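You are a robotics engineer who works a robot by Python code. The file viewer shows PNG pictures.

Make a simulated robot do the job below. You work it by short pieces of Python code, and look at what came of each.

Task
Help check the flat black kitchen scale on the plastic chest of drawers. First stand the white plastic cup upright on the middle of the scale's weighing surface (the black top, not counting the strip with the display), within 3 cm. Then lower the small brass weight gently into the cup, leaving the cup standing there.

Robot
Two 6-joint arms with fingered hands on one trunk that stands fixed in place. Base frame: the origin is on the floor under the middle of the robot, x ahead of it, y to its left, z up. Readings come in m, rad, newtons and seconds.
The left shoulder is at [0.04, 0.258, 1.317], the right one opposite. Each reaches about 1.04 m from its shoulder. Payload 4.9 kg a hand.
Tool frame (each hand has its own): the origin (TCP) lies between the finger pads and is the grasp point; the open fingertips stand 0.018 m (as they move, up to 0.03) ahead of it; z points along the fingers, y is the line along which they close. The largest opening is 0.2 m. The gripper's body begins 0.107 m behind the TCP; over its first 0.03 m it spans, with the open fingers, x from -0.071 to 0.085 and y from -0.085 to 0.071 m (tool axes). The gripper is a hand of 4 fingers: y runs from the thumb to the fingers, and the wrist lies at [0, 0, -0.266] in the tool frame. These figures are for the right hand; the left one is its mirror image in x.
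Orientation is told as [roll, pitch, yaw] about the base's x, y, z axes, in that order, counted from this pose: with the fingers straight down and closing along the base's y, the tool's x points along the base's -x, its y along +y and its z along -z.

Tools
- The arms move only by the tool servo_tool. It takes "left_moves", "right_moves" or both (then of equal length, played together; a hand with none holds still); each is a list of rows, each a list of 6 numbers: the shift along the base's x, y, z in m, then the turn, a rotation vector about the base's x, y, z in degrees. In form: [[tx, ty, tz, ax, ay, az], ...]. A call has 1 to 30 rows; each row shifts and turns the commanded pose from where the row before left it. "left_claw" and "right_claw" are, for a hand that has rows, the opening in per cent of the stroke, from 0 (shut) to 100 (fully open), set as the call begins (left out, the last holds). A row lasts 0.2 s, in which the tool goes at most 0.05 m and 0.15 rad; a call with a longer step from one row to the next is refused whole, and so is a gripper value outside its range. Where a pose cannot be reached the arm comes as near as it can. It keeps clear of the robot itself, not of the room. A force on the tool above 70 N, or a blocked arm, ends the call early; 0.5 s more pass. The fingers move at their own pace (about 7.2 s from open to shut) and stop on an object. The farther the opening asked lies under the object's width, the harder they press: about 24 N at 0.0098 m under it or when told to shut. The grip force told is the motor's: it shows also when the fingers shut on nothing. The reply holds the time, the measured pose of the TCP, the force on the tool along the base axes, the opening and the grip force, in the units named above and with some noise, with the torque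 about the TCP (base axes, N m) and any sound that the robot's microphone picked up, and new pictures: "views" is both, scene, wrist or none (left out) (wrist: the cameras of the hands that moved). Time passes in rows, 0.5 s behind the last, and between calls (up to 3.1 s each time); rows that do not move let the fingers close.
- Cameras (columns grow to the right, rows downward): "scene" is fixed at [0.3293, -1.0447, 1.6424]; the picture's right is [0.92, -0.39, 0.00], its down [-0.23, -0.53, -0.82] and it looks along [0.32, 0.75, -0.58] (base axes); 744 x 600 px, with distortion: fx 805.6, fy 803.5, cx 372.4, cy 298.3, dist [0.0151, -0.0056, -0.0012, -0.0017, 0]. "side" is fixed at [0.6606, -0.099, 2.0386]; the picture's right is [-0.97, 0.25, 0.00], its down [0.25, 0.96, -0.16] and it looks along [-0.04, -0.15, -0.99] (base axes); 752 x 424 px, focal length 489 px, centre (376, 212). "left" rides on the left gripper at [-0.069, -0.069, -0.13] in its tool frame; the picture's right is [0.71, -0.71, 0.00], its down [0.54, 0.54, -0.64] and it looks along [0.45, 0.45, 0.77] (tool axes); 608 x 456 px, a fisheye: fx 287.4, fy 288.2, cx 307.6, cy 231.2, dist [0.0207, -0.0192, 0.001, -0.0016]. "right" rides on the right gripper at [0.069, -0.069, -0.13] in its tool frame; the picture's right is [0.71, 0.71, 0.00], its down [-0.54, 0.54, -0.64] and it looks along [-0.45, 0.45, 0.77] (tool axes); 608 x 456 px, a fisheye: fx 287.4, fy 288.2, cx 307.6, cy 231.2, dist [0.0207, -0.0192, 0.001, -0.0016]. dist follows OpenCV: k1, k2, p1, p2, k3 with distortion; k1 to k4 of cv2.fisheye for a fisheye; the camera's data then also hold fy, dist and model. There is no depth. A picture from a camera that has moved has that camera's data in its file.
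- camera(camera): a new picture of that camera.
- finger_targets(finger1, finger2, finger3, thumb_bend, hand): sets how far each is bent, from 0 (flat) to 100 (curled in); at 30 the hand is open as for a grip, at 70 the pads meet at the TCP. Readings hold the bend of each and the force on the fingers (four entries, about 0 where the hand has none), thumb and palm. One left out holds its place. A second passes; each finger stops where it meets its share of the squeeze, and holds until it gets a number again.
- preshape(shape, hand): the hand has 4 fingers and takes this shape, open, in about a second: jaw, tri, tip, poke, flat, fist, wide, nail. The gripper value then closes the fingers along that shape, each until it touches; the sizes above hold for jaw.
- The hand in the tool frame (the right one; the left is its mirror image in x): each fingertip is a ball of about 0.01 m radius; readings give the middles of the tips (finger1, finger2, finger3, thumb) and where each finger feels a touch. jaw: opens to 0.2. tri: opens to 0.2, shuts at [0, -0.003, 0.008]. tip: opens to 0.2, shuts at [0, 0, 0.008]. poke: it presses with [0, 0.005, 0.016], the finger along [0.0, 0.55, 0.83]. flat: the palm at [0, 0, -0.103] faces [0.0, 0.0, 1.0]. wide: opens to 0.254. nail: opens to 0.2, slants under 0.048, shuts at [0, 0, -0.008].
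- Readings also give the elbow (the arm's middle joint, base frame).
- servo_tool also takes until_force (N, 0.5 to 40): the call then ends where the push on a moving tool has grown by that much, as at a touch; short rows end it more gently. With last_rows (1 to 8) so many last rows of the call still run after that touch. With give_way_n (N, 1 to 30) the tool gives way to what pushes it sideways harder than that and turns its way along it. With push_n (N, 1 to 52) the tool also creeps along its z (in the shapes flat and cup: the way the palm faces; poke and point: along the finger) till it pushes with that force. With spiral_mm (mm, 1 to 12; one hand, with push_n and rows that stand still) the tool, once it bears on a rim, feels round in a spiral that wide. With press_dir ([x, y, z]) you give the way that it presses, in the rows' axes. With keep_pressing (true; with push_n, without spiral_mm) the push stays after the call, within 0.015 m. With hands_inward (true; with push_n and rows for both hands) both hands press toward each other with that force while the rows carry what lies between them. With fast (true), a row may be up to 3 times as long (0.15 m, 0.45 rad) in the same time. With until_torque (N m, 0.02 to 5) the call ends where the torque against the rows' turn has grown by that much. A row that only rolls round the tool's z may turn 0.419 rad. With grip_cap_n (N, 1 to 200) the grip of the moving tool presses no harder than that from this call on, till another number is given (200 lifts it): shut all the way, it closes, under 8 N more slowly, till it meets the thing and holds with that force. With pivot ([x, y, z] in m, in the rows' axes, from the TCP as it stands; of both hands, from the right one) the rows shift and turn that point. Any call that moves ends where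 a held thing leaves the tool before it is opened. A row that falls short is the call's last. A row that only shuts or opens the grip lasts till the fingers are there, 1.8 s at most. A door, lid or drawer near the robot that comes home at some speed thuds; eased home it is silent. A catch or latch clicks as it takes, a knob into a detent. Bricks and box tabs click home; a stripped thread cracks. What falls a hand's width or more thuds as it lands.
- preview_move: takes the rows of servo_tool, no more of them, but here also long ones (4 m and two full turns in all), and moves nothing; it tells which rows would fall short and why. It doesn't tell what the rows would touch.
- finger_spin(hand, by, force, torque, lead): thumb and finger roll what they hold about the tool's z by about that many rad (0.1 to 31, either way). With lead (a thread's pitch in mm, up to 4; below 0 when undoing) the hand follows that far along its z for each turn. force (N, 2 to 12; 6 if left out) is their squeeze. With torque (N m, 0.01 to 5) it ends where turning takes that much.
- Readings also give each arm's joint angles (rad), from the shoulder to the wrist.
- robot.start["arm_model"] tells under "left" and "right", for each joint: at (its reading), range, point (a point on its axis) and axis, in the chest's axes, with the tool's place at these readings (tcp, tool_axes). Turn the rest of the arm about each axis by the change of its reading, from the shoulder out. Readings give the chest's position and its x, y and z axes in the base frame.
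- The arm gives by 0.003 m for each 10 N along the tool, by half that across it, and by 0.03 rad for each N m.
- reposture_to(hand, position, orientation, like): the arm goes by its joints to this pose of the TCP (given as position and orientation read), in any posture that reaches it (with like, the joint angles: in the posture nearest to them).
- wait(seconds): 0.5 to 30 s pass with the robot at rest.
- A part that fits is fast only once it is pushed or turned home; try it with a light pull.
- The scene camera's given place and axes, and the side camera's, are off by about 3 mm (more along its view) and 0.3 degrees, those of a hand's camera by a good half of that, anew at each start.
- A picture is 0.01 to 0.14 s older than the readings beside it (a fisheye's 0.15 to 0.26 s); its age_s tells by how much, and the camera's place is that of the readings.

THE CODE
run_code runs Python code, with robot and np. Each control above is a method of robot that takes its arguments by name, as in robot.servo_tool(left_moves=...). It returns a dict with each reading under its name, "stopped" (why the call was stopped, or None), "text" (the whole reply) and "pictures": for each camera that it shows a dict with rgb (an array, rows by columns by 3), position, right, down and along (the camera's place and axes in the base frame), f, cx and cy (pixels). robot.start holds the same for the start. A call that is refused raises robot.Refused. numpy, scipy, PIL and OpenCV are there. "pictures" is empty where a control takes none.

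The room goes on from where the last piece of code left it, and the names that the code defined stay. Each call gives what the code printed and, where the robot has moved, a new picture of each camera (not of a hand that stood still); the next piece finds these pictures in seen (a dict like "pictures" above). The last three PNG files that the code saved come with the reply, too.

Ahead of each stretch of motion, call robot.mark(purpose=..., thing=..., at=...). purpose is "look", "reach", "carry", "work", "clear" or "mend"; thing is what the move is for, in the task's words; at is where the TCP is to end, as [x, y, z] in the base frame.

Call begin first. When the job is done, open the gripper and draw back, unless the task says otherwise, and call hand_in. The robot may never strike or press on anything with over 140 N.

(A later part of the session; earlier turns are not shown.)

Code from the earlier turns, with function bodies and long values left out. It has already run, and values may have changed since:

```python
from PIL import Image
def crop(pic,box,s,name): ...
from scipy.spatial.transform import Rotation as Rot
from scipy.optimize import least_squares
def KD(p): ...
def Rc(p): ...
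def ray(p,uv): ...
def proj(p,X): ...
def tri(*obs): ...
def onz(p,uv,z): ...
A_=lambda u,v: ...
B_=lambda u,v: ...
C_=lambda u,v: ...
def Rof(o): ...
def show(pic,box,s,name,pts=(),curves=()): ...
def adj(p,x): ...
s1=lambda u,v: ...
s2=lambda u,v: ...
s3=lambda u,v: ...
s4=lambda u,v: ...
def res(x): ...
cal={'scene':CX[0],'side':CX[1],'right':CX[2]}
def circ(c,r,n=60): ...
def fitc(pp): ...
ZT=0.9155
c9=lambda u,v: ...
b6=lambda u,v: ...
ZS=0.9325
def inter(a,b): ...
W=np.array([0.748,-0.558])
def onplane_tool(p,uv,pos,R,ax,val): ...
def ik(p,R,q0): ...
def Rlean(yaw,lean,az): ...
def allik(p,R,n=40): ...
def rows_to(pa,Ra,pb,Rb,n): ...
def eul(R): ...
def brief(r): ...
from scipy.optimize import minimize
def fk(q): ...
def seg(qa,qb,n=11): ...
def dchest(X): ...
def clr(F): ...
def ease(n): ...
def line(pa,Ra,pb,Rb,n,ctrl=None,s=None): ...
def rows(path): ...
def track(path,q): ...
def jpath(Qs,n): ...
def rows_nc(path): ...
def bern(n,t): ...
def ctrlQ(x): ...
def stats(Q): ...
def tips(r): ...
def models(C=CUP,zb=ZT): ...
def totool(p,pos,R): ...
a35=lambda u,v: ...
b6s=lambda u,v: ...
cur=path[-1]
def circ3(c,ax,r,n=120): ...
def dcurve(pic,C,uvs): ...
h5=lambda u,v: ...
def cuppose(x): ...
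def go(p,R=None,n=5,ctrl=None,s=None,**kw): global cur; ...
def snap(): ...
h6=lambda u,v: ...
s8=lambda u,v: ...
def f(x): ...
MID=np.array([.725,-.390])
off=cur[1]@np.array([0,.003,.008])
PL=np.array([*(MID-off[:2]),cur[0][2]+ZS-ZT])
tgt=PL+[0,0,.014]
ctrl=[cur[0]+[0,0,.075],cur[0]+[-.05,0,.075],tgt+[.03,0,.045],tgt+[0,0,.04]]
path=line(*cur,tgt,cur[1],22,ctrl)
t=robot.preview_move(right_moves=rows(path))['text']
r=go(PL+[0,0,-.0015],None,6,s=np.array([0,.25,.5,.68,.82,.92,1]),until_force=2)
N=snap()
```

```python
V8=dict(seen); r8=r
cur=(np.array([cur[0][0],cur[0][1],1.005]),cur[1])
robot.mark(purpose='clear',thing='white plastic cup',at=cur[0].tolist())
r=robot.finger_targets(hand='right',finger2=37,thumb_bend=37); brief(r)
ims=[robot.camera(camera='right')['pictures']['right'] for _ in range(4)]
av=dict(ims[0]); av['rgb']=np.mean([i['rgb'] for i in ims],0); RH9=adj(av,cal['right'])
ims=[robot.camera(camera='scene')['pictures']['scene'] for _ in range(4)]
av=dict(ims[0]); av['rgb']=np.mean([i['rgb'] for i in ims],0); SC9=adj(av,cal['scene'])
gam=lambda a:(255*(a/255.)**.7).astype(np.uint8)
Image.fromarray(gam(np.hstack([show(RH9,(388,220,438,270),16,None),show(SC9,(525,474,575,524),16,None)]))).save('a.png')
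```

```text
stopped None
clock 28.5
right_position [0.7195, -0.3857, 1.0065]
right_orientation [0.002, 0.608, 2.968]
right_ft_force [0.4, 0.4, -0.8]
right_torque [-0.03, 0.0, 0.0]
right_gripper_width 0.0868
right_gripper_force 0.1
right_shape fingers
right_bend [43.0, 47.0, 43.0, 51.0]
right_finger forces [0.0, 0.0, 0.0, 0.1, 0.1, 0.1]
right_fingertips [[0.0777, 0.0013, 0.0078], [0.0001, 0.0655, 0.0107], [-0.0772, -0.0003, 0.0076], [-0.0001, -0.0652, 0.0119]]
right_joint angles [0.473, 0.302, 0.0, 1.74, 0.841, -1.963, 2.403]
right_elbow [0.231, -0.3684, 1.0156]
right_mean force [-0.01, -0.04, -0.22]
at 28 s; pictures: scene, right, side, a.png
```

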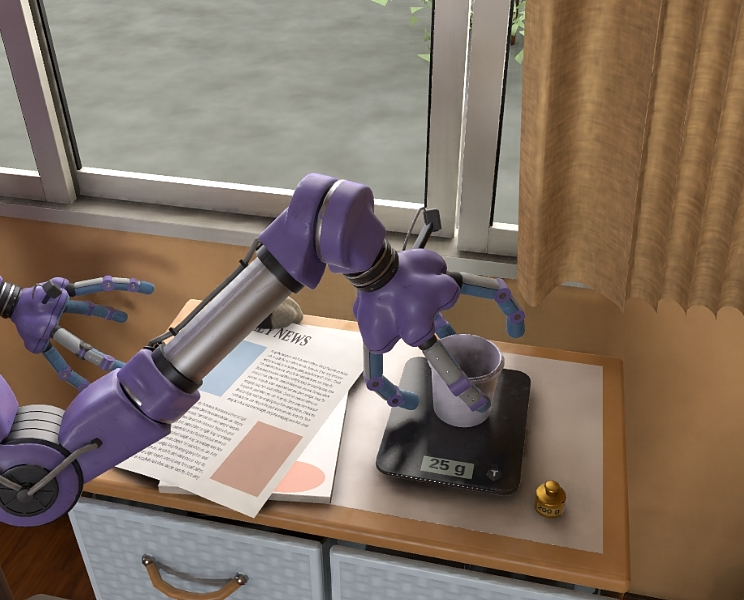

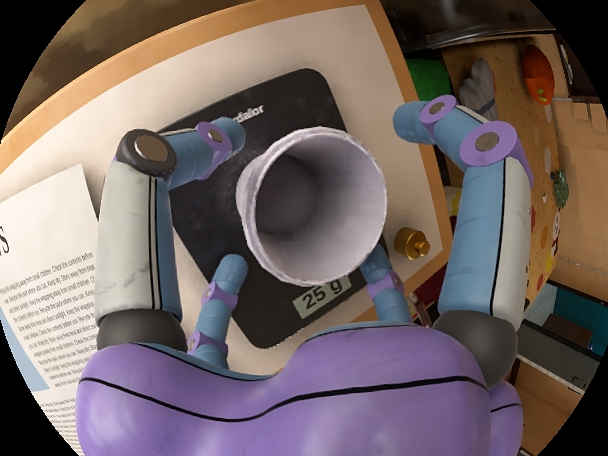

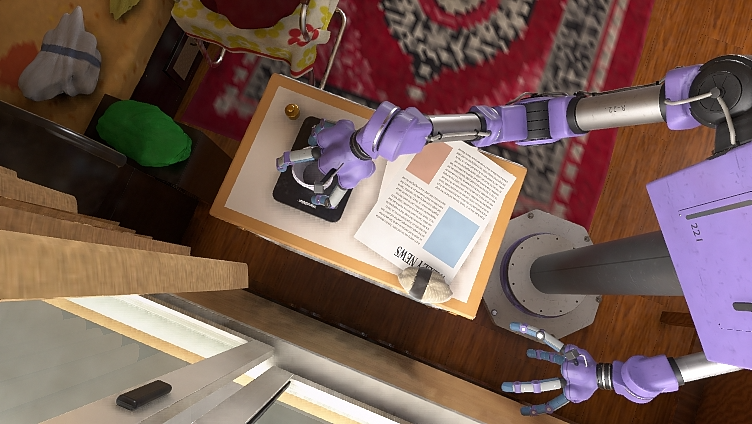

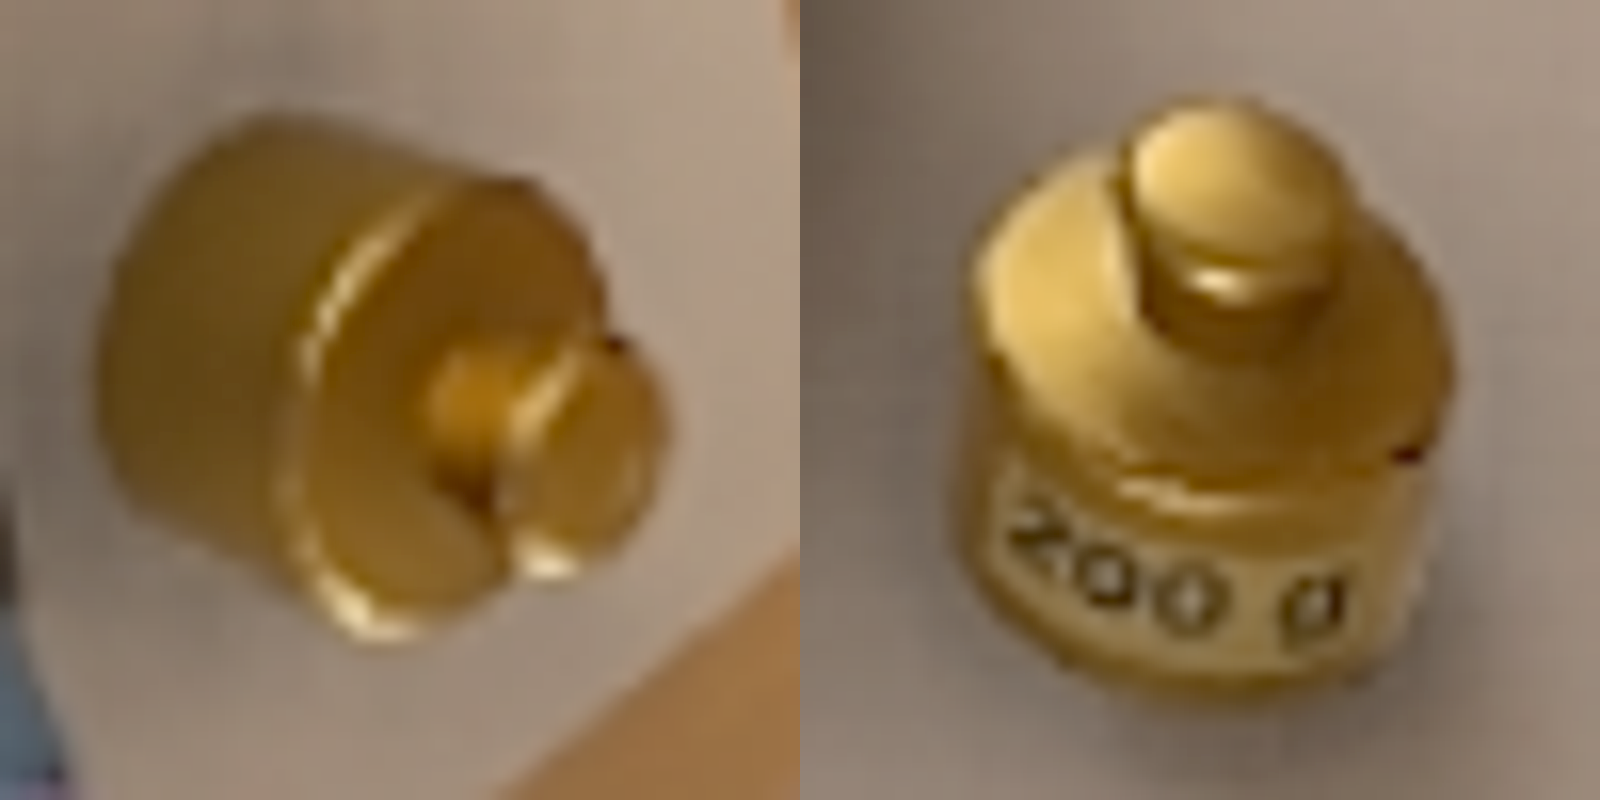

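```python
LB=np.array([.055,-.120]); LL=np.array([.072,.041,.028])
def fpts(a):
    th=np.cumsum(a); return LB+np.r_[[[0,0]],np.cumsum(np.c_[-np.sin(th),np.cos(th)]*LL[:,None],0)]
def fik(r_,z_):
    s=least_squares(lambda x:fpts([x[0],x[1],.6*x[1]])[-1]-[r_,z_],[0,.5]); return np.array([s.x[0],s.x[1],.6*s.x[1]])
for r_ in(.11,.07,.01,0): print(r_,np.degrees(np.cumsum(fik(r_,.008))),fpts(fik(r_,.008))[1:3].ravel())
def f3(a,d,lat=0):
    p=fpts(a); d=np.array([*d,0.]); n=np.array([-d[1],d[0],0])
    X=np.outer(p[:,0],d)+np.outer(p[:,1],[0,0,1])+np.outer((p[:,1]-LB[1])/(p[-1,1]-LB[1]),n)*lat
    return np.r_[np.linspace(X[3],X[2],12),np.linspace(X[2],X[1],18),np.linspace(X[1],X[0],12)]
RAD=np.r_[[.010]*12,[.0112]*18,[.0125]*12]
a70=fik(.01,.008); apk=fik(0,.008)
def gap_in(X):
    rr=np.hypot(X[:,0],X[:,1]); a=np.array([.034,.003]); b=np.array([.0405,.0825]); Pq=np.c_[rr,X[:,2]]
    t=np.clip((Pq-a)@(b-a)/((b-a)@(b-a)),0,1); c=a+t[:,None]*(b-a); d=np.linalg.norm(Pq-c,axis=1)
    return np.where((rr>c[:,0])&(X[:,2]<.0825),-d,d)
def Rtilt(yaw,t1,t2):
    return Rof([0,0,np.radians(yaw)])@Rot.from_rotvec(np.radians([t2,t1,0])).as_matrix()
def evalfit(t1,t2,defl=.003,rel=0,hk=.0375,verbose=False):
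    R=Rtilt(-180,t1,t2); Th=f3(apk,(0,-1),-defl)
    f=least_squares(lambda x:[np.linalg.norm(f3(a70*x[0],(1,0))[0]-Th[0])-.0352],[.4]).x[0]
    F1=f3(a70*f,(1,0)); k=(F1[0]+Th[0])/2; dz=((F1[0]-Th[0])@R.T)[2]
    k2=k
    if rel: Th=f3(apk,(0,-1)); F1=f3(a70*f*(1-rel),(1,0)); k2=k+[defl,0,0]
    def cl(o):
        o3=np.array([*o,hk]); g=[(gap_in((X-k)@R.T+o3)-RAD).min() for X in(Th,F1)]
        return g+[.034-.0165-np.linalg.norm(o+(R@(k2-k))[:2])]
    s=minimize(lambda o:-min(cl(o)),[0.001,-.003],method='Nelder-Mead',options=dict(xatol=1e-5,fatol=1e-6,initial_simplex=[[0,0],[.005,0],[0,-.005]]))
    return f,dz,s.x,-s.fun,F1[0]
for t1,t2 in[(8,0),(8,8),(12,0),(12,8),(12,14),(16,8),(16,15)]:
    print(t1,t2,[np.round(v,4) for v in evalfit(t1,t2)],'| half',[np.round(v,4) for v in evalfit(t1,t2,rel=.4)[2:4]],'| flat',[np.round(v,4) for v in evalfit(t1,t2,rel=1)[2:4]])
for yaw in(-190,-170):
  for p in([*W,.955],[*W,1.07],[*MID,1.08],[*MID,.975]):
    R=Rtilt(yaw,12,8); print(yaw,p,ik(np.array(p)-R@[.015,0,0],R,[.9,.3,0,1,1,-2.2,2.3]))
```

```text
0.11 [-31.4802 -17.9393  -9.8147] [ 0.0926 -0.0586  0.1052 -0.0196]
0.07 [-28.746    7.9282  29.9327] [ 0.0896 -0.0569  0.084  -0.0163]
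0.01 [ 4.7467 28.8931 43.3809] [ 0.049  -0.0482  0.0292 -0.0124]
0 [15.025  28.5659 36.6905] [ 0.0363 -0.0505  0.0167 -0.0145]
8 0 [np.float64(0.512), np.float64(-0.0047), array([-0.0024, -0.015 ]), np.float64(0.0006), array([0.0309, 0.    , 0.0175])] | half [array([-0.0054, -0.0142]), np.float64(-0.0006)] | flat [array([-0.0119, -0.0136]), np.float64(-0.0062)]
8 8 [np.float64(0.512), np.float64(-0.0046), array([-0.0023, -0.0074]), np.float64(0.0013), array([0.0309, 0.    , 0.0175])] | half [array([-0.0055, -0.0083]), np.float64(0.0008)] | flat [array([-0.0121, -0.0102]), np.float64(-0.0045)]
12 0 [np.float64(0.512), np.float64(-0.0022), array([ 0.0009, -0.0151]), np.float64(-0.0001), array([0.0309, 0.    , 0.0175])] | half [array([-0.0028, -0.0144]), np.float64(-0.0018)] | flat [array([-0.0101, -0.0141]), np.float64(-0.0079)]
12 8 [np.float64(0.512), np.float64(-0.0022), array([ 0.001, -0.008]), np.float64(0.0011), array([0.0309, 0.    , 0.0175])] | half [array([-0.0028, -0.0087]), np.float64(-0.0001)] | flat [array([-0.0103, -0.0102]), np.float64(-0.0062)]
12 14 [np.float64(0.512), np.float64(-0.002), array([ 0.001 , -0.0025]), np.float64(0.0013), array([0.0309, 0.    , 0.0175])] | half [array([-0.0029, -0.0046]), np.float64(0.0006)] | flat [array([-0.0105, -0.0079]), np.float64(-0.0053)]
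16 8 [np.float64(0.512), np.float64(0.0003), array([ 0.0037, -0.0094]), np.float64(0.0004), array([0.0309, 0.    , 0.0175])] | half [array([-0.0011, -0.0109]), np.float64(-0.0014)] | flat [array([-0.0084, -0.0106]), np.float64(-0.0078)]
16 15 [np.float64(0.512), np.float64(0.0004), array([ 0.0044, -0.0021]), np.float64(0.0011), array([0.0309, 0.    , 0.0175])] | half [array([-0.0007, -0.0055]), np.float64(-0.0002)] | flat [array([-0.0085, -0.0075]), np.float64(-0.0068)]
-190 [np.float64(0.748), np.float64(-0.558), 0.955] (array([ 0.8612,  0.5318,  0.    ,  0.9254,  1.1963, -2.0296,  2.1308]), np.float64(1.6679854275575774e-11))
-190 [np.float64(0.748), np.float64(-0.558), 1.07] (array([ 1.0062,  0.5477,  0.    ,  0.9802,  1.3581, -2.3363,  2.3443]), np.float64(5.483983584090548e-14))
-190 [np.float64(0.725), np.float64(-0.39), 1.08] (array([ 0.8399,  0.3385,  0.    ,  1.4096,  1.6145, -2.7515,  2.9415]), np.float64(8.566128573204298e-09))
-190 [np.float64(0.725), np.float64(-0.39), 0.975] (array([ 0.684 ,  0.331 ,  0.    ,  1.3834,  1.2864, -2.3486,  2.5963]), np.float64(1.531472677764875e-12))
-170 [np.float64(0.748), np.float64(-0.558), 0.955] (array([ 0.9638,  0.5316,  0.    ,  0.7499,  1.2179, -2.0481,  1.73  ]), np.float64(9.687693535091227e-13))
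-170 [np.float64(0.748), np.float64(-0.558), 1.07] (array([ 1.0984,  0.5468,  0.    ,  0.817 ,  1.3766, -2.3541,  1.9584]), np.float64(2.06273168136612e-14))
-170 [np.float64(0.725), np.float64(-0.39), 1.08] (array([ 0.8792,  0.3668,  0.    ,  1.3243,  1.7393, -2.7939,  2.6347]), np.float64(1.6790117790890507e-13))
-170 [np.float64(0.725), np.float64(-0.39), 0.975] (array([ 0.7273,  0.3591,  0.    ,  1.2971,  1.396 , -2.3818,  2.262 ]), np.float64(1.388885898675055e-08))
at 28 s; pictures: none, as the robot has not moved
```

```python
Rw=Rtilt(-185,11,10); KN=np.array([*W,ZT+.034])
GW=KN-Rw@np.array([.0185,0,.0128]); HV=GW+[0,0,.075]; print(GW,Rw[:,2])
zb=-cur[1][:,2]
ctrl=[cur[0]+zb*.07+[0,0,.02],cur[0]+zb*.09+[0,-.02,.06],HV+[-.01,.02,.06]]
n=24; s_=ease(n); pp=line(*cur,HV,Rw,n,ctrl); sr=np.clip((s_-.12)/.88,0,1); sr=sr*sr*(3-2*sr)
path=[(p,R) for (p,_),(_,R) in zip(pp,line(*cur,HV,Rw,n,s=sr))]
def cupdist(X):
    rr=np.linalg.norm(X[:,:2]-MID,axis=1); z=X[:,2]-ZS; ro=np.where(z>.07,.046,.036+.007*z/.0825)
    return np.hypot(np.maximum(0,rr-ro),np.maximum(0,z-.0825))
FING=np.concatenate([f3(fik(r_,.008),d) for r_,d in((.0775,(1,0)),(.075,(0,1)),(.0775,(-1,0)),(.075,(0,-1)),(.0925,(0,-1)))])
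print(np.array([cupdist(p+FING@R.T).min()-.011 for p,R in path])); print(np.linalg.norm(np.array(rows(path))[:,:3],axis=1))
Q,e=track(path,r['right_joint angles']); print(Q[::3],e)
t=robot.preview_move(right_moves=rows(path))['text']; print(t); assert 'every row' in t
assert min(cupdist(p+FING@R.T).min()-.011 for p,R in path)>.01
robot.mark(purpose='reach',thing='small brass weight',at=GW.tolist())
r=robot.servo_tool(right_moves=rows(path),grip_cap_n=15); cur=path[-1]; brief(r); print(cur[0])
```

```text
[ 0.7273 -0.5581  0.9584] [ 0.2042  0.1554 -0.9665]
[0.0147 0.0153 0.0151 0.0155 0.0171 0.0233 0.0316 0.0321 0.0373 0.0437 0.0503 0.0567 0.0626 0.0682 0.0706 0.0677 0.0628 0.0561 0.0501 0.0424 0.0371
 0.0336 0.0313 0.03   0.0296]
[0.0016 0.0048 0.0078 0.0104 0.0126 0.0142 0.014  0.0126 0.0118 0.0117 0.0122 0.0132 0.0145 0.0158 0.0169 0.0177 0.0181 0.018  0.0159 0.0124 0.0091
 0.0062 0.0036 0.0012]
[[ 0.4707  0.3036  0.      1.7354  0.8379 -1.9521  2.3973]
 [ 0.4748  0.3123  0.      1.7656  0.8724 -2.0006  2.43  ]
 [ 0.4988  0.3474  0.      1.8282  0.9854 -2.1302  2.5224]
 [ 0.5741  0.4291  0.      1.8081  1.2178 -2.2954  2.6382]
 [ 0.6757  0.5142  0.      1.6692  1.45   -2.4112  2.6807]
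 [ 0.791   0.5605  0.      1.4321  1.567  -2.4632  2.6034]
 [ 0.9125  0.5683  0.      1.1411  1.5183 -2.4207  2.4121]
 [ 0.9769  0.5639  0.      0.9557  1.4104 -2.3186  2.2431]
 [ 0.9816  0.5627  0.      0.921   1.3784 -2.2796  2.1993]] 1.567419137999746e-08
every row is in reach
right fingertips at the last pose, as now bent (base frame): [[0.804, -0.565, 1.041], [0.724, -0.621, 1.013], [0.653, -0.549, 1.012], [0.734, -0.49, 1.034]]
stopped None
clock 33.6
right_position [0.7271, -0.5585, 1.0324]
right_orientation [-0.177, 0.197, 3.035]
right_ft_force [0.7, -0.1, 0.0]
right_torque [0.0, 0.02, 0.0]
right_gripper_width 0.1064
right_gripper_force 0.1
right_shape fingers
right_bend [43.0, 37.0, 43.0, 39.0]
right_finger forces [0.1, 0.0, 0.0, 0.0, 0.0, 0.0]
right_fingertips [[0.0777, 0.0013, 0.0078], [-0.0002, 0.0912, 0.0085], [-0.0772, -0.0003, 0.0076], [0.0005, -0.0947, 0.0088]]
right_joint angles [0.974, 0.567, 0.0, 0.935, 1.386, -2.281, 2.204]
right_elbow [0.3174, -0.4564, 1.1659]
right joints allow a turn about the tool's z of [0.698, -5.061]
[ 0.7273 -0.5581  1.0334]
at 34 s; pictures: scene, right, side
```

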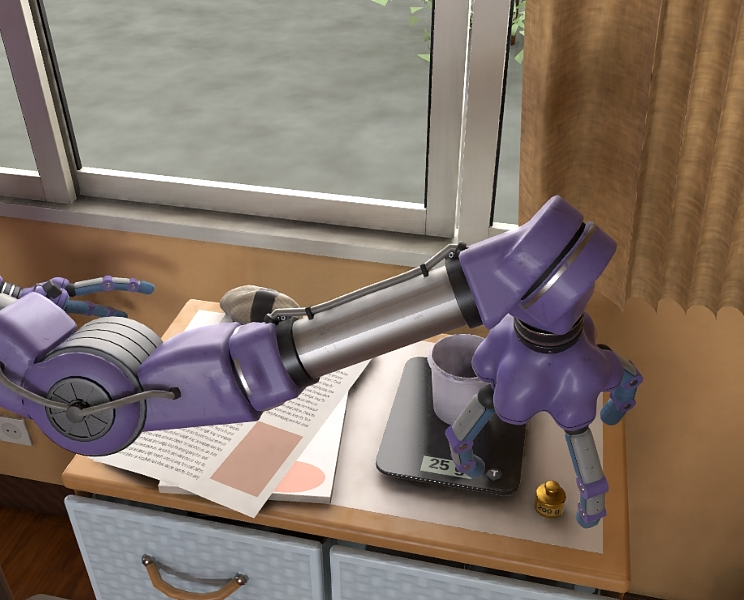

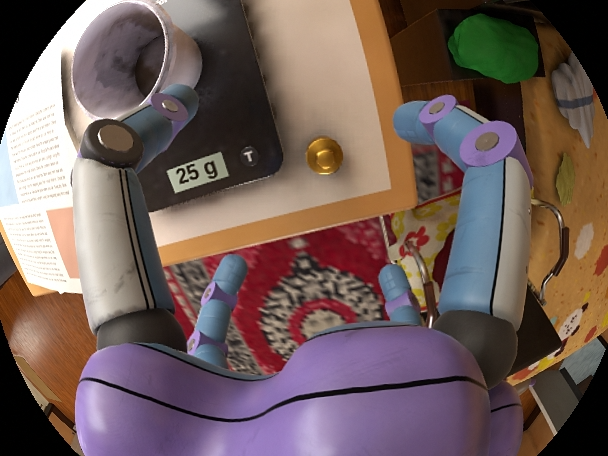

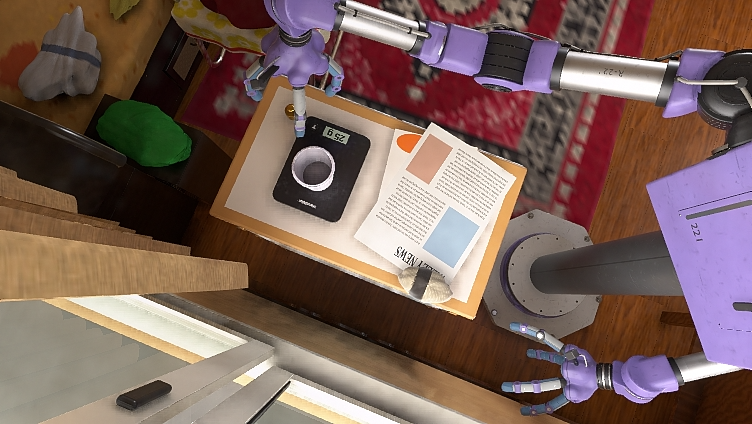

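```python
V10=dict(seen); r10=r
robot.mark(purpose='reach',thing='small brass weight',at=GW.tolist())
r=robot.preshape(shape='poke',hand='right'); brief(r)
```

```text
stopped None
clock 35.2
right_position [0.727, -0.5585, 1.0325]
right_orientation [-0.177, 0.19, 3.036]
right_ft_force [0.7, -0.1, 0.6]
right_torque [-0.02, -0.01, -0.01]
right_gripper_width 0.0002
right_gripper_force 0.0
right_shape poke
right_bend [75.0, 75.0, 76.0, 81.0]
right_finger forces [0.0, 0.1, 0.1, 0.1, 0.0, 0.1]
right_fingertips [[0.0325, 0.0, -0.0371], [0.0003, 0.0329, -0.0356], [-0.0321, 0.0005, -0.0376], [0.0002, 0.0045, 0.0059]]
right_joint angles [0.983, 0.564, 0.0, 0.922, 1.384, -2.288, 2.206]
right_elbow [0.3216, -0.4567, 1.1672]
at 35 s; pictures: scene, right, side
```

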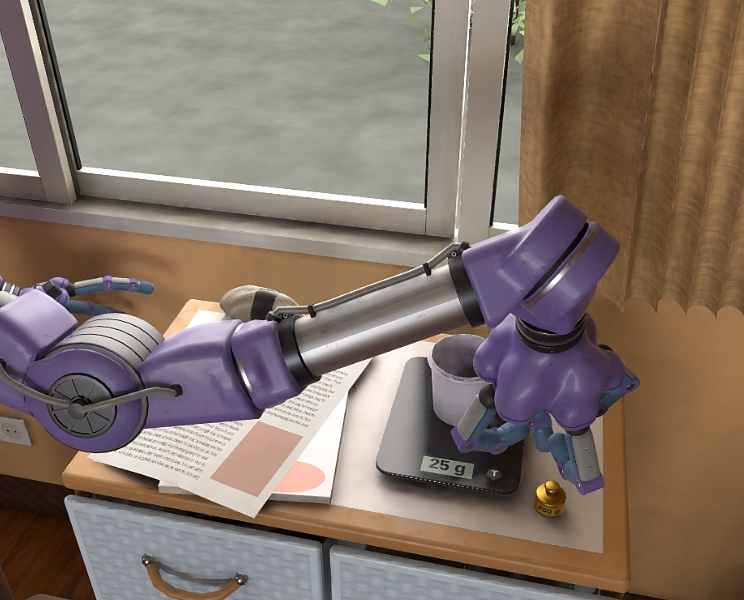

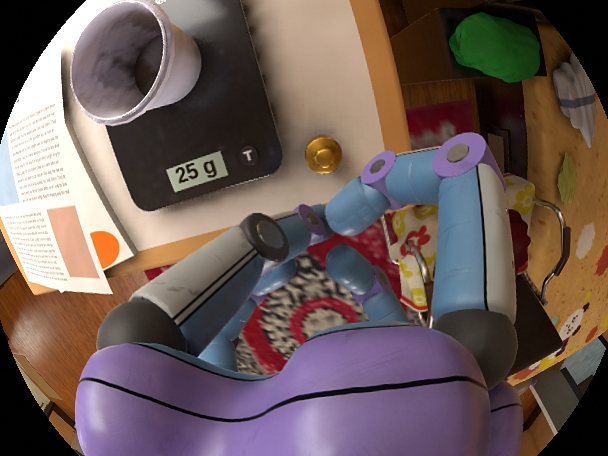

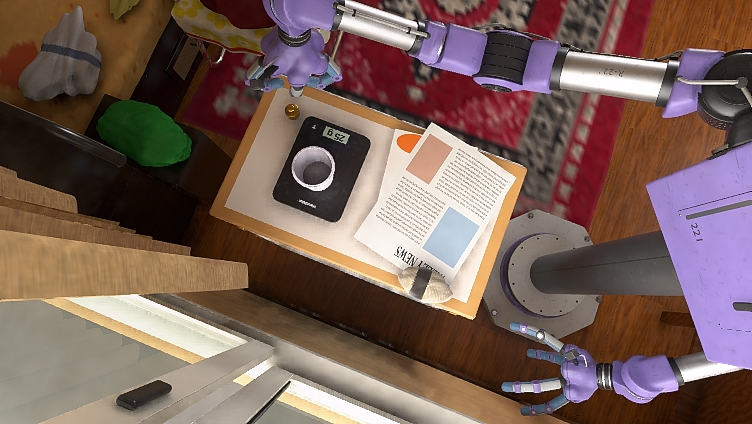

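```python
r=robot.finger_targets(hand='right',finger1=0,finger2=42,finger3=42); brief(r)
```

```text
stopped None
clock 36.5
right_position [0.727, -0.5584, 1.0324]
right_orientation [-0.177, 0.19, 3.036]
right_ft_force [0.7, -0.1, 0.5]
right_torque [-0.03, -0.03, 0.01]
right_gripper_width 0.041
right_gripper_force 0.1
right_shape fingers
right_bend [65.0, 68.0, 69.0, 81.0]
right_finger forces [0.1, 0.0, 0.1, 0.0, 0.0, 0.0]
right_fingertips [[0.0443, -0.0006, -0.0254], [-0.0001, 0.0398, -0.0255], [-0.0389, 0.0008, -0.0269], [-0.0003, 0.0001, 0.0084]]
right_joint angles [0.983, 0.564, 0.0, 0.922, 1.384, -2.286, 2.206]
right_elbow [0.3235, -0.4577, 1.1698]
right_mean force [0.18, 0.14, 0.16]
at 36 s; pictures: scene, right, side
```

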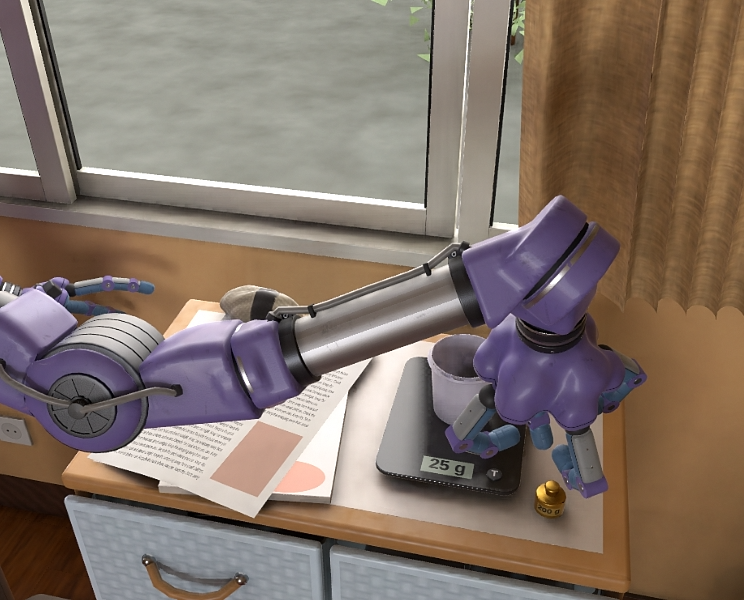

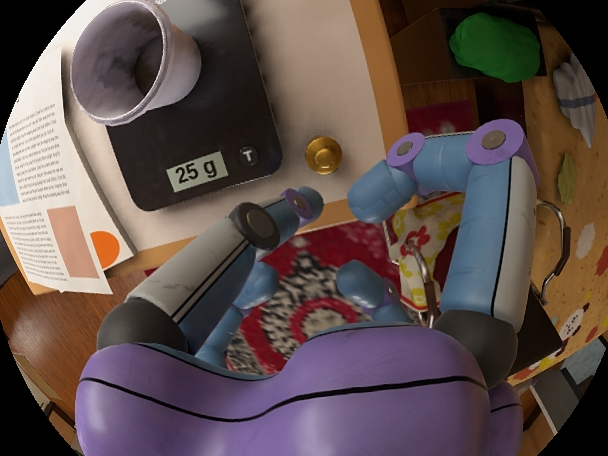

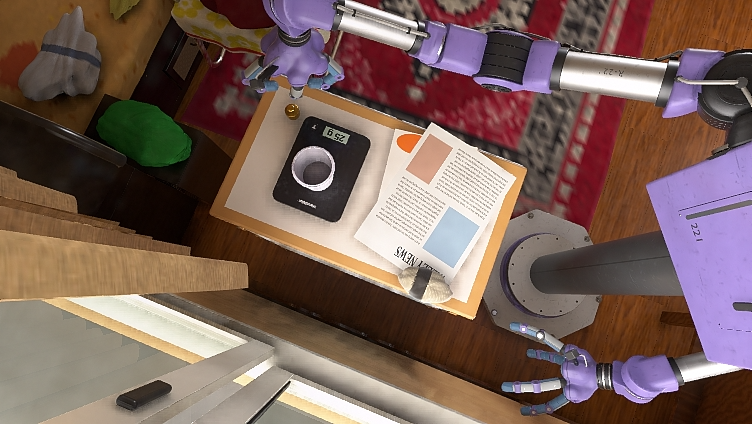

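```python
for t in[(.0325,-.0371),(.0443,-.0254),(.0329,-.0356),(.0398,-.0255),(.08,.008)]: print(t,np.degrees(fik(*t)))
a30=fik(.11,.008)
def evalfit2(t1,t2,start,ath,defl=.003,hks=(.0375,.0425,.0475)):
    R=Rtilt(-180,t1,t2); Th=f3(ath,(0,-1),-defl)
    f=least_squares(lambda x:[np.linalg.norm(f3(start+(a70-start)*x[0],(1,0))[0]-Th[0])-.0348],[.4]).x[0]
    F1=f3(start+(a70-start)*f,(1,0)); k=(F1[0]+Th[0])/2; dz=((F1[0]-Th[0])@R.T)[2]; out=[]
    for hk in hks:
        def cl(o):
            o3=np.array([*o,hk]); return [(gap_in((X-k)@R.T+o3)-RAD).min() for X in(Th,F1)]+[.034-.0165-np.linalg.norm(o)]
        s=minimize(lambda o:-min(cl(o)),[0,0],method='Nelder-Mead',options=dict(xatol=1e-5,fatol=1e-6,initial_simplex=[[0,0],[.005,0],[0,-.005]]))
        out.append(-s.fun)
    return np.round(dz,4),F1[0],s.x,np.array(out)
for t1,t2 in[(8,10),(11,10),(11,16),(15,10),(15,16),(19,16),(23,16)]:
    print('A',t1,t2,evalfit2(t1,t2,a30,apk))
for t1,t2 in[(11,10),(15,10),(15,20)]:
    print('B',t1,t2,evalfit2(t1,t2,0*a30,a70))
    for ff in(.3,.38,.45): print('C',ff,t1,t2,evalfit2(t1,t2,0*a30,np.radians([32,80,48])*ff))
N=snap(); pN,RN=np.array(r['right_position']),Rof(r['right_orientation'])
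show(N['right'],(60,0,420,340),4,'a.png',(),models(MID,ZS)+[pN+f3(apk,(0,-1))@RN.T]);
```

```text
(0.0325, -0.0371) [-30.8202  81.6903  49.0142]
(0.0443, -0.0254) [-35.8631  73.6997  44.2198]
(0.0329, -0.0356) [-30.8348  80.5607  48.3364]
(0.0398, -0.0255) [-32.9584  73.2463  43.9478]
(0.08, 0.008) [-31.6658  34.2137  20.5282]
A 8 10 (np.float64(-0.0017), array([0.0312, 0.    , 0.0146]), array([-0.0048, -0.0049]), array([-0.0014, -0.0002,  0.001 ]))
A 11 10 (np.float64(0.0002), array([0.0312, 0.    , 0.0146]), array([-0.0027, -0.0054]), array([-0.0014, -0.0002,  0.0009]))
A 11 16 (np.float64(0.0003), array([0.0312, 0.    , 0.0146]), array([-0.0028, -0.0012]), array([-0.0013, -0.0001,  0.0011]))
A 15 10 (np.float64(0.0026), array([0.0312, 0.    , 0.0146]), array([ 0.0001, -0.0059]), array([-0.0016, -0.0004,  0.0008]))
A 15 16 (np.float64(0.0027), array([0.0312, 0.    , 0.0146]), array([ 0.    , -0.0017]), array([-0.0013, -0.0001,  0.001 ]))
A 19 16 (np.float64(0.005), array([0.0312, 0.    , 0.0146]), array([ 0.0028, -0.0022]), array([-0.0016, -0.0004,  0.0008]))
A 23 16 (np.float64(0.0074), array([0.0312, 0.    , 0.0146]), array([ 0.0052, -0.0035]), array([-0.0023, -0.0011,  0.0002]))
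B 11 10 (np.float64(-0.0043), array([0.0291, 0.    , 0.0169]), array([-0.0009, -0.0066]), array([-0.0022, -0.0009,  0.0003]))
C 0.3 11 10 (np.float64(-0.0065), array([0.0292, 0.    , 0.017 ]), array([-0.0011, -0.0083]), array([-0.0004,  0.0009,  0.0022]))
C 0.38 11 10 (np.float64(-0.0126), array([0.0225, 0.    , 0.0145]), array([-0.0027, -0.0101]), array([0.0004, 0.002 , 0.0036]))
C 0.45 11 10 (np.float64(-0.0169), array([0.0108, 0.    , 0.0085]), array([-0.0046, -0.009 ]), array([-0.0015,  0.001 ,  0.003 ]))
B 15 10 (np.float64(-0.002), array([0.0291, 0.    , 0.0169]), array([ 0.0018, -0.0071]), array([-0.0025, -0.0012,  0.0001]))
C 0.3 15 10 (np.float64(-0.0041), array([0.0292, 0.    , 0.017 ]), array([ 0.0017, -0.0088]), array([-0.0008,  0.0006,  0.0019]))
C 0.38 15 10 (np.float64(-0.0106), array([0.0225, 0.    , 0.0145]), array([-0.0004, -0.0119]), array([0.0001, 0.0018, 0.0034]))
C 0.45 15 10 (np.float64(-0.0156), array([0.0108, 0.    , 0.0085]), array([-0.0016, -0.0102]), array([-0.0015,  0.0008,  0.0031]))
B 15 20 (np.float64(-0.0033), array([0.0291, 0.    , 0.0169]), array([0.0017, 0.0005]), array([-0.002 , -0.0007,  0.0005]))
C 0.3 15 20 (np.float64(-0.0035), array([0.0292, 0.    , 0.017 ]), array([ 0.0016, -0.0012]), array([-0.0001,  0.0012,  0.0025]))
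C 0.38 15 20 (np.float64(-0.0077), array([0.0225, 0.    , 0.0145]), array([-0.0009, -0.0048]), array([0.0012, 0.0028, 0.0043]))
C 0.45 15 20 (np.float64(-0.0111), array([0.0108, 0.    , 0.0085]), array([-0.004 , -0.0049]), array([0.0015, 0.0034, 0.0052]))
at 36 s; pictures: a.png
```

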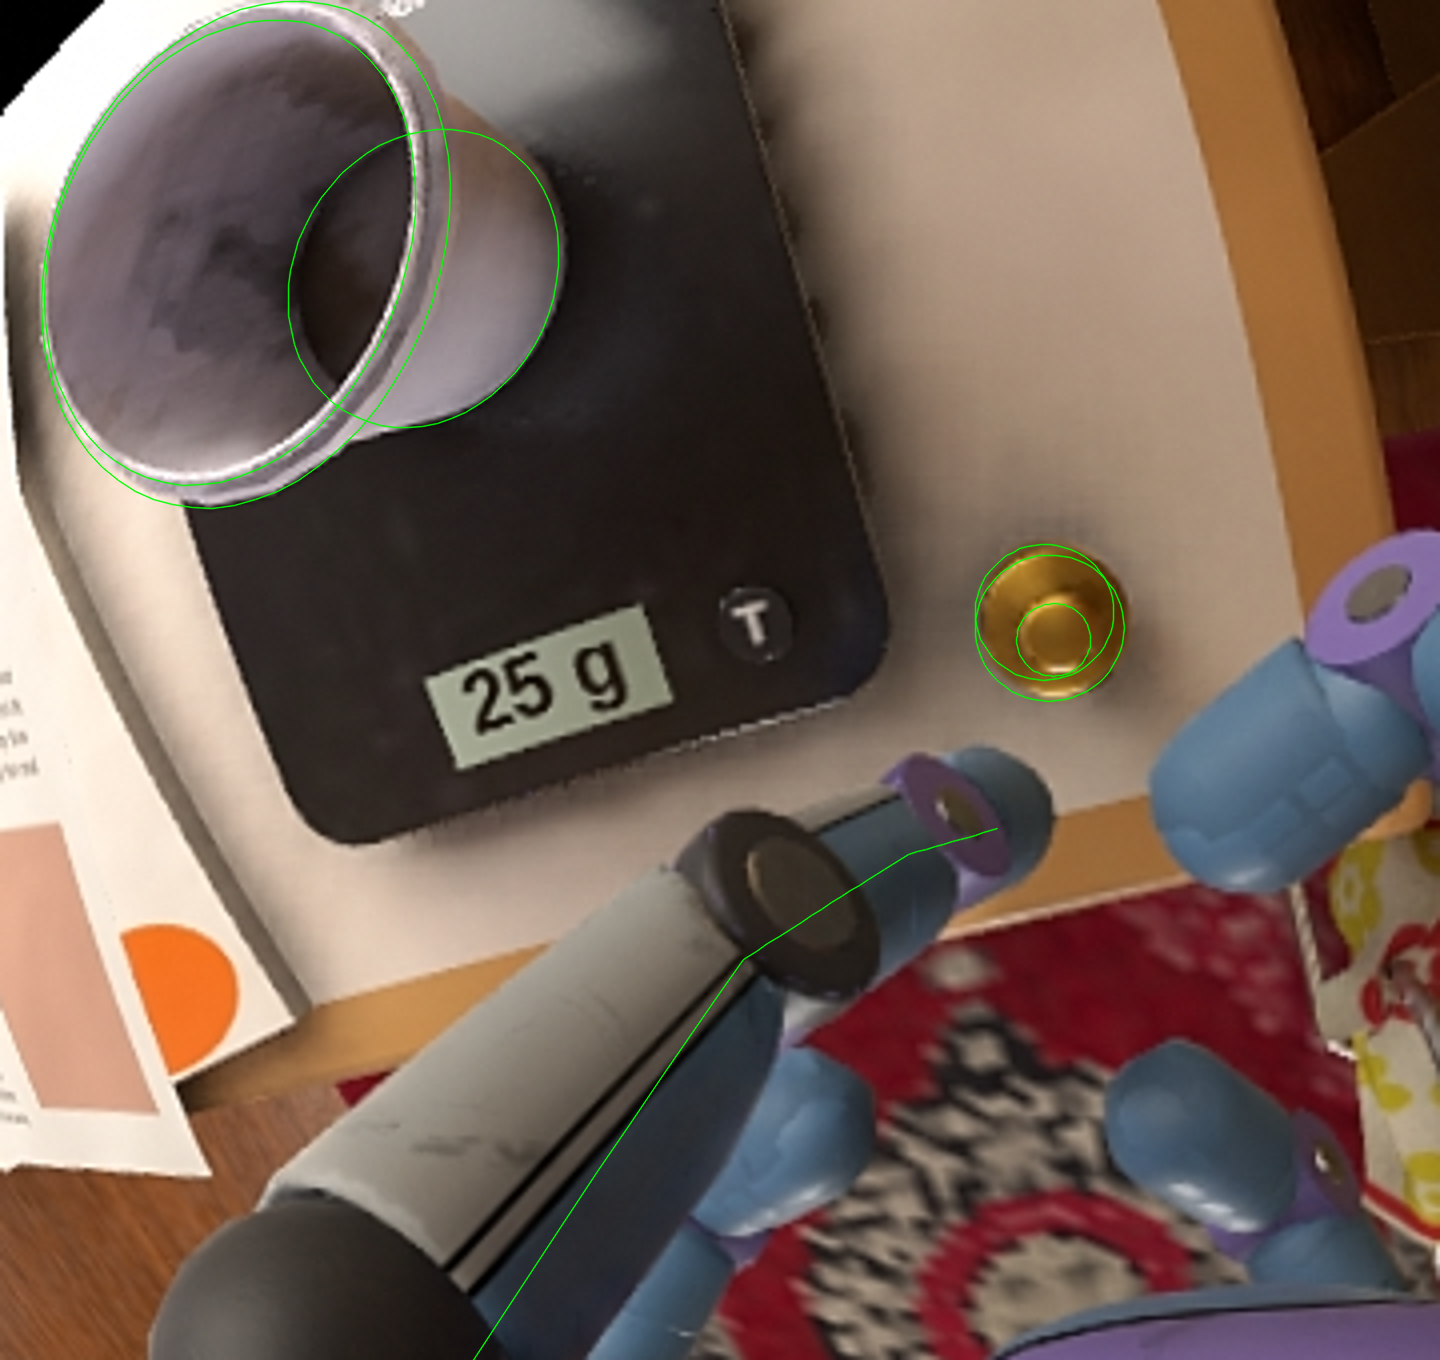

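```python
GW=KN-Rw@np.array([.0195,0,.0115])
robot.mark(purpose='reach',thing='small brass weight',at=GW.tolist())
r=robot.finger_targets(hand='right',finger1=30,finger2=42,finger3=42)
r=go(GW+[0,0,.012],None,28); brief(r); print(cur[0],tips(r))
def snapavg(k,n=3):
    ims=[robot.camera(camera=k)['pictures'][k] for _ in range(n)]
    av=dict(ims[0]); av['rgb']=np.mean([i['rgb'] for i in ims],0); return adj(av,cal[k])
RH=snapavg('right'); SC=snapavg('scene')
show(RH,(250,130,400,260),10,'a.png',[tips(r)[3]],models(MID,ZS)[3:]); show(SC,(500,440,590,530),12,'b.png',[tips(r)[3]],models(MID,ZS)[3:]);
```

```text
stopped None
clock 43.6
right_position [0.7267, -0.5581, 0.9705]
right_orientation [-0.177, 0.19, 3.036]
right_ft_force [-0.2, -0.4, -1.2]
right_torque [0.02, 0.0, -0.01]
right_gripper_width 0.0713
right_gripper_force 0.0
right_shape fingers
right_bend [39.0, 42.0, 42.0, 70.0]
right_finger forces [0.0, 0.1, 0.0, 0.0, 0.1, 0.1]
right_fingertips [[0.086, 0.0001, 0.0095], [-0.0001, 0.0806, 0.0078], [-0.08, -0.0002, 0.0077], [-0.0003, 0.0001, 0.0084]]
right_joint angles [0.906, 0.553, 0.0, 0.887, 1.292, -2.115, 2.079]
right_elbow [0.3128, -0.4513, 1.1464]
right joints allow a turn about the tool's z of [0.873, -5.061]
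[ 0.7266 -0.5578  0.9689] [[ 0.8126 -0.5656  0.9775]
 [ 0.7225 -0.6361  0.949 ]
 [ 0.6502 -0.5484  0.948 ]
 [ 0.7281 -0.5569  0.9623]]
at 44 s; pictures: scene, right, side, a.png, b.png
```

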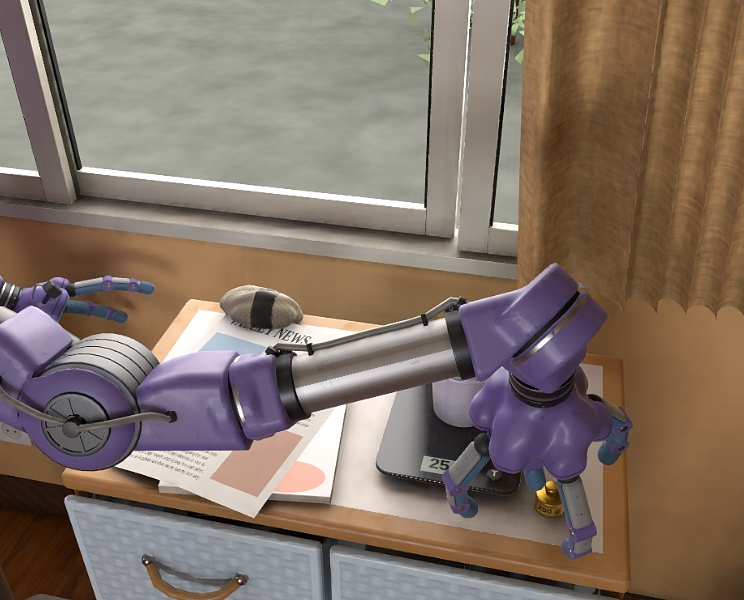

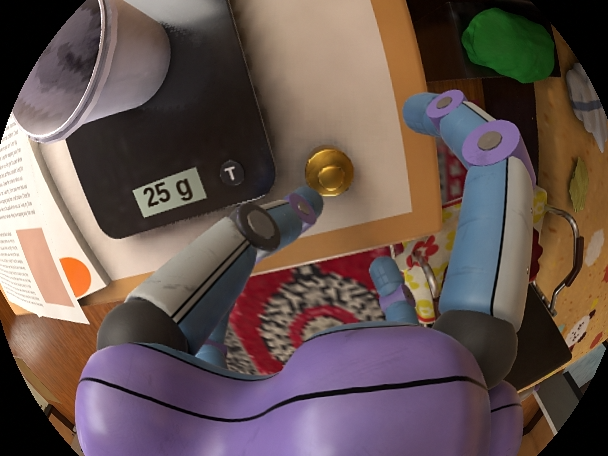

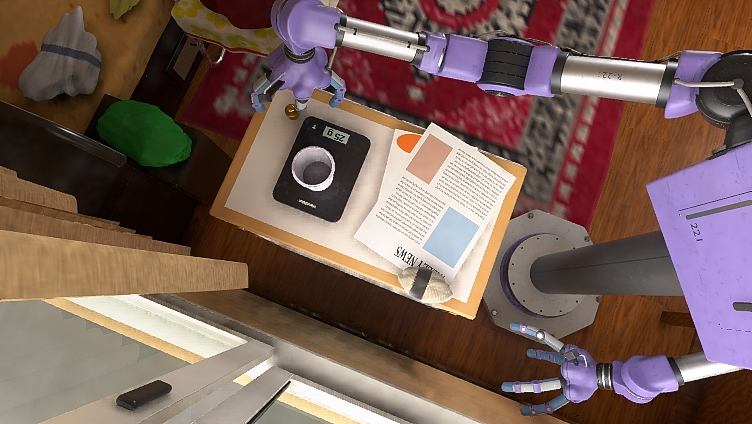

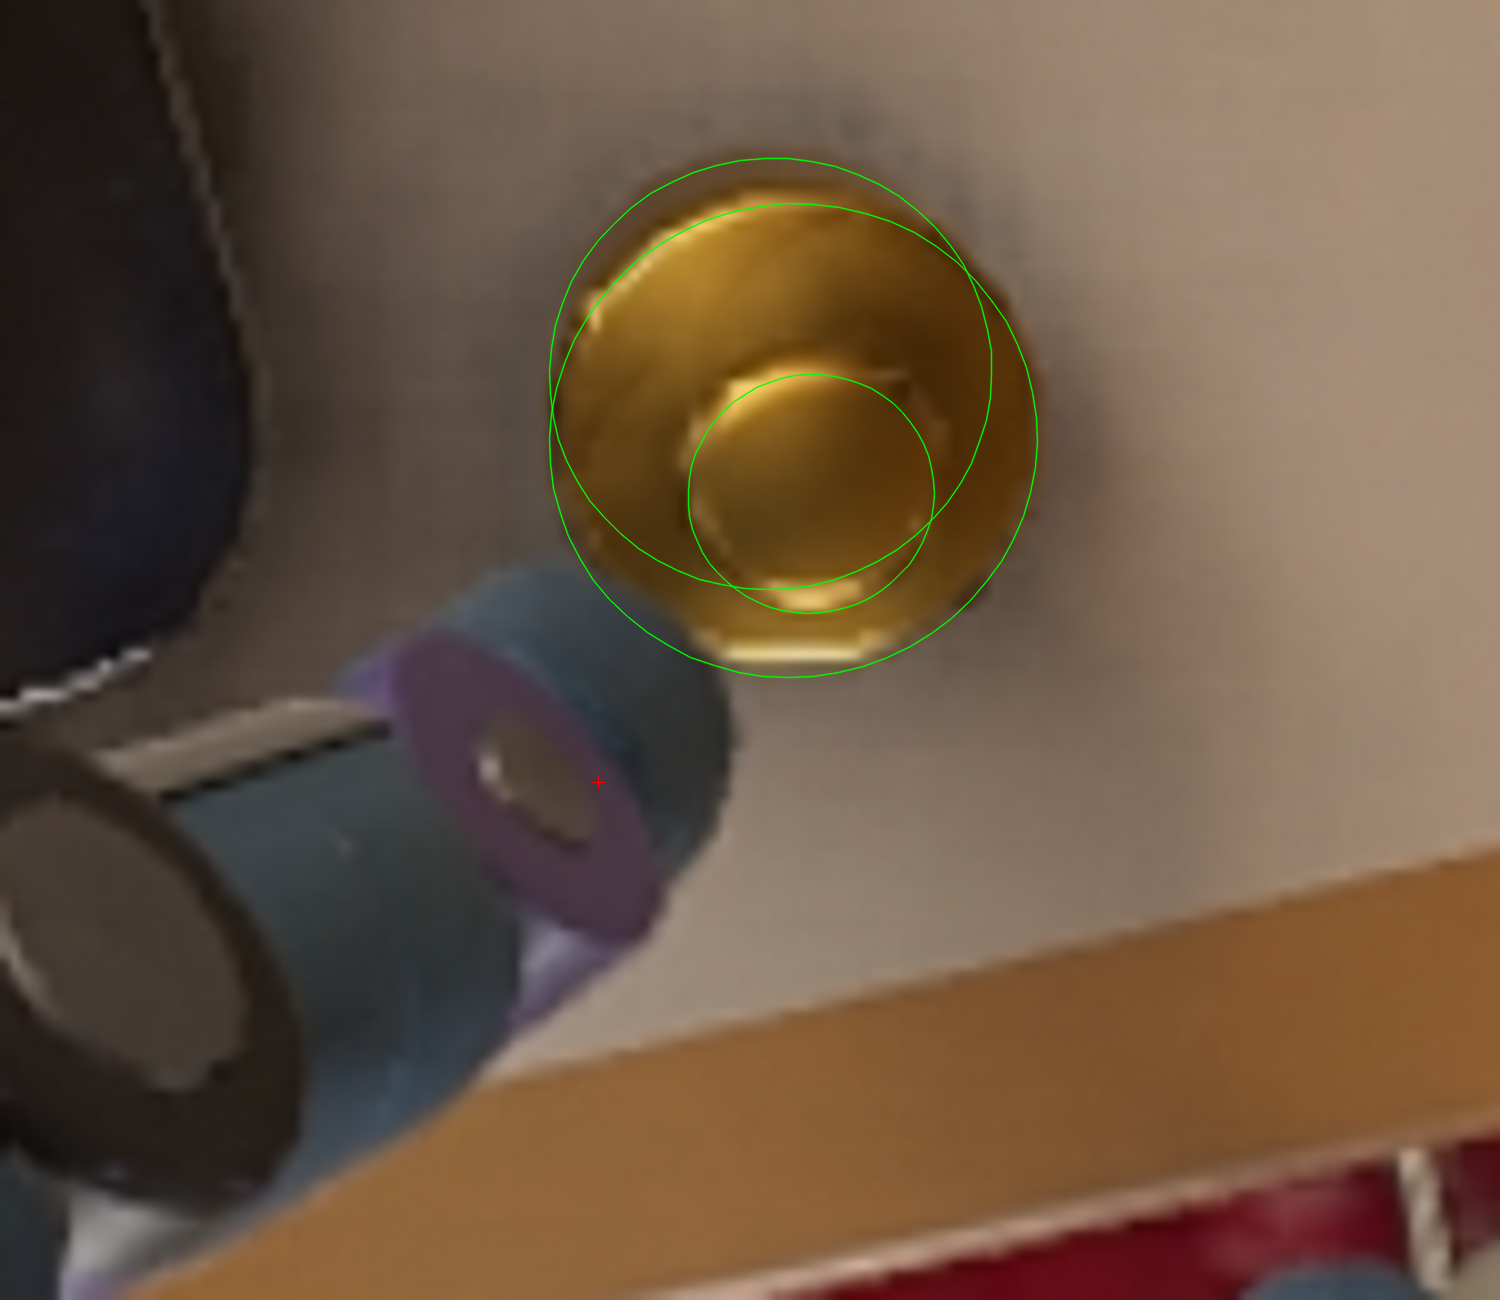

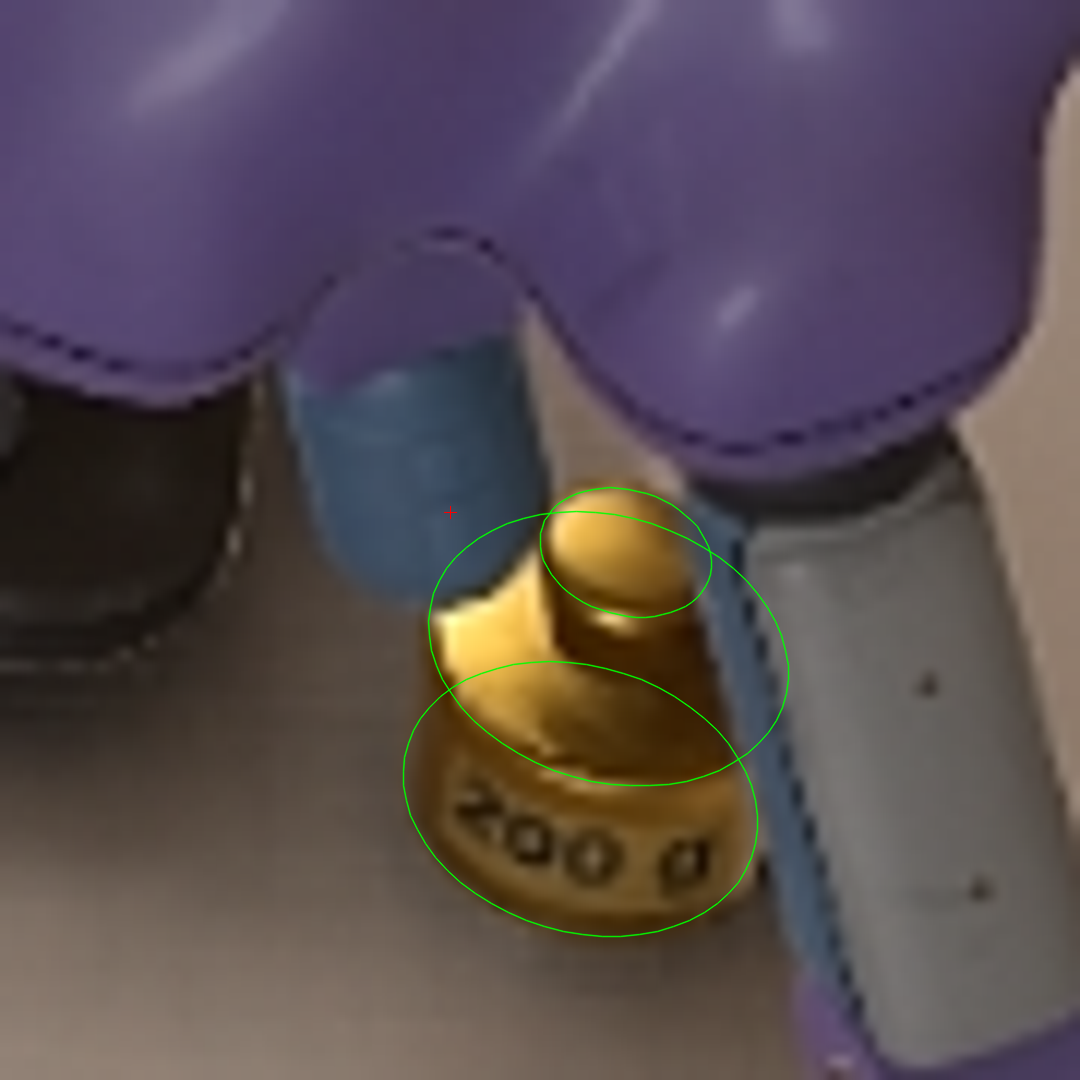

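```python
h10=lambda u,v:np.array((250+u/10,130+v/10)); s12=lambda u,v:np.array((500+u/12,440+v/12))
def cfit(pp):
    pp=np.array(pp,float); f=least_squares(lambda x:np.linalg.norm(pp-x[:2],axis=1)-x[2],[*pp.mean(0),100]); return f.x
c1=cfit([(440,612),(490,575),(555,561),(620,578),(685,625),(722,680),(735,740),(722,810),(685,870)]); c2=cfit([(315,510),(335,565),(380,598),(430,604),(480,592),(525,550),(548,495)]); print(c1,c2)
th=tri((RH,h10(*c1[:2])),(SC,s12(*c2[:2]))); kn=tri((RH,h10(816,482)),(SC,s12(622,558))); bt=tri((RH,h10(800,425)),(SC,s12(606,655)))
print(th,kn,bt); d=kn[0]-th[0]; print(d,Rof([0,0,np.radians(-185)]).T@d)
print('tip radius',c1[2]/10/288*np.linalg.norm(th[0]-RH['position']),c2[2]/12/805*(th[0]-SC['position'])@SC['along'])
# weight profile against the side-on view taken earlier
def wmodel(c,prof): return [circ([*c,ZT+z],r_) for r_,z in prof]
prof=[(.0165,0),(.0165,.021),(.0045,.023),(.008,.032),(.008,.034),(.0055,.036)]
Image.fromarray(gam(np.hstack([show(RH9,(388,220,438,270),16,None,(),wmodel(kn[0][:2],prof)),show(SC9,(525,474,575,524),16,None,(),wmodel(kn[0][:2],prof))]))).save('a.png')
```

```text
[555.1243 744.6095 179.4332] [427.6769 487.4488 117.9839]
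(array([ 0.7281, -0.5533,  0.9619]), [array([-0.2,  0. ]), array([0.1, 0. ])]) (array([ 0.7484, -0.5578,  0.9482]), [array([-0.5,  0.1]), array([0.3, 0.1])]) (array([ 0.7488, -0.5576,  0.9345]), [array([-0.5,  0.1]), array([0.3, 0.1])])
[ 0.0202 -0.0045 -0.0137] [0.0206 0.0027 0.0137]
tip radius 0.01081130783966981 0.010797620474962896
at 44 s; pictures: a.png
```

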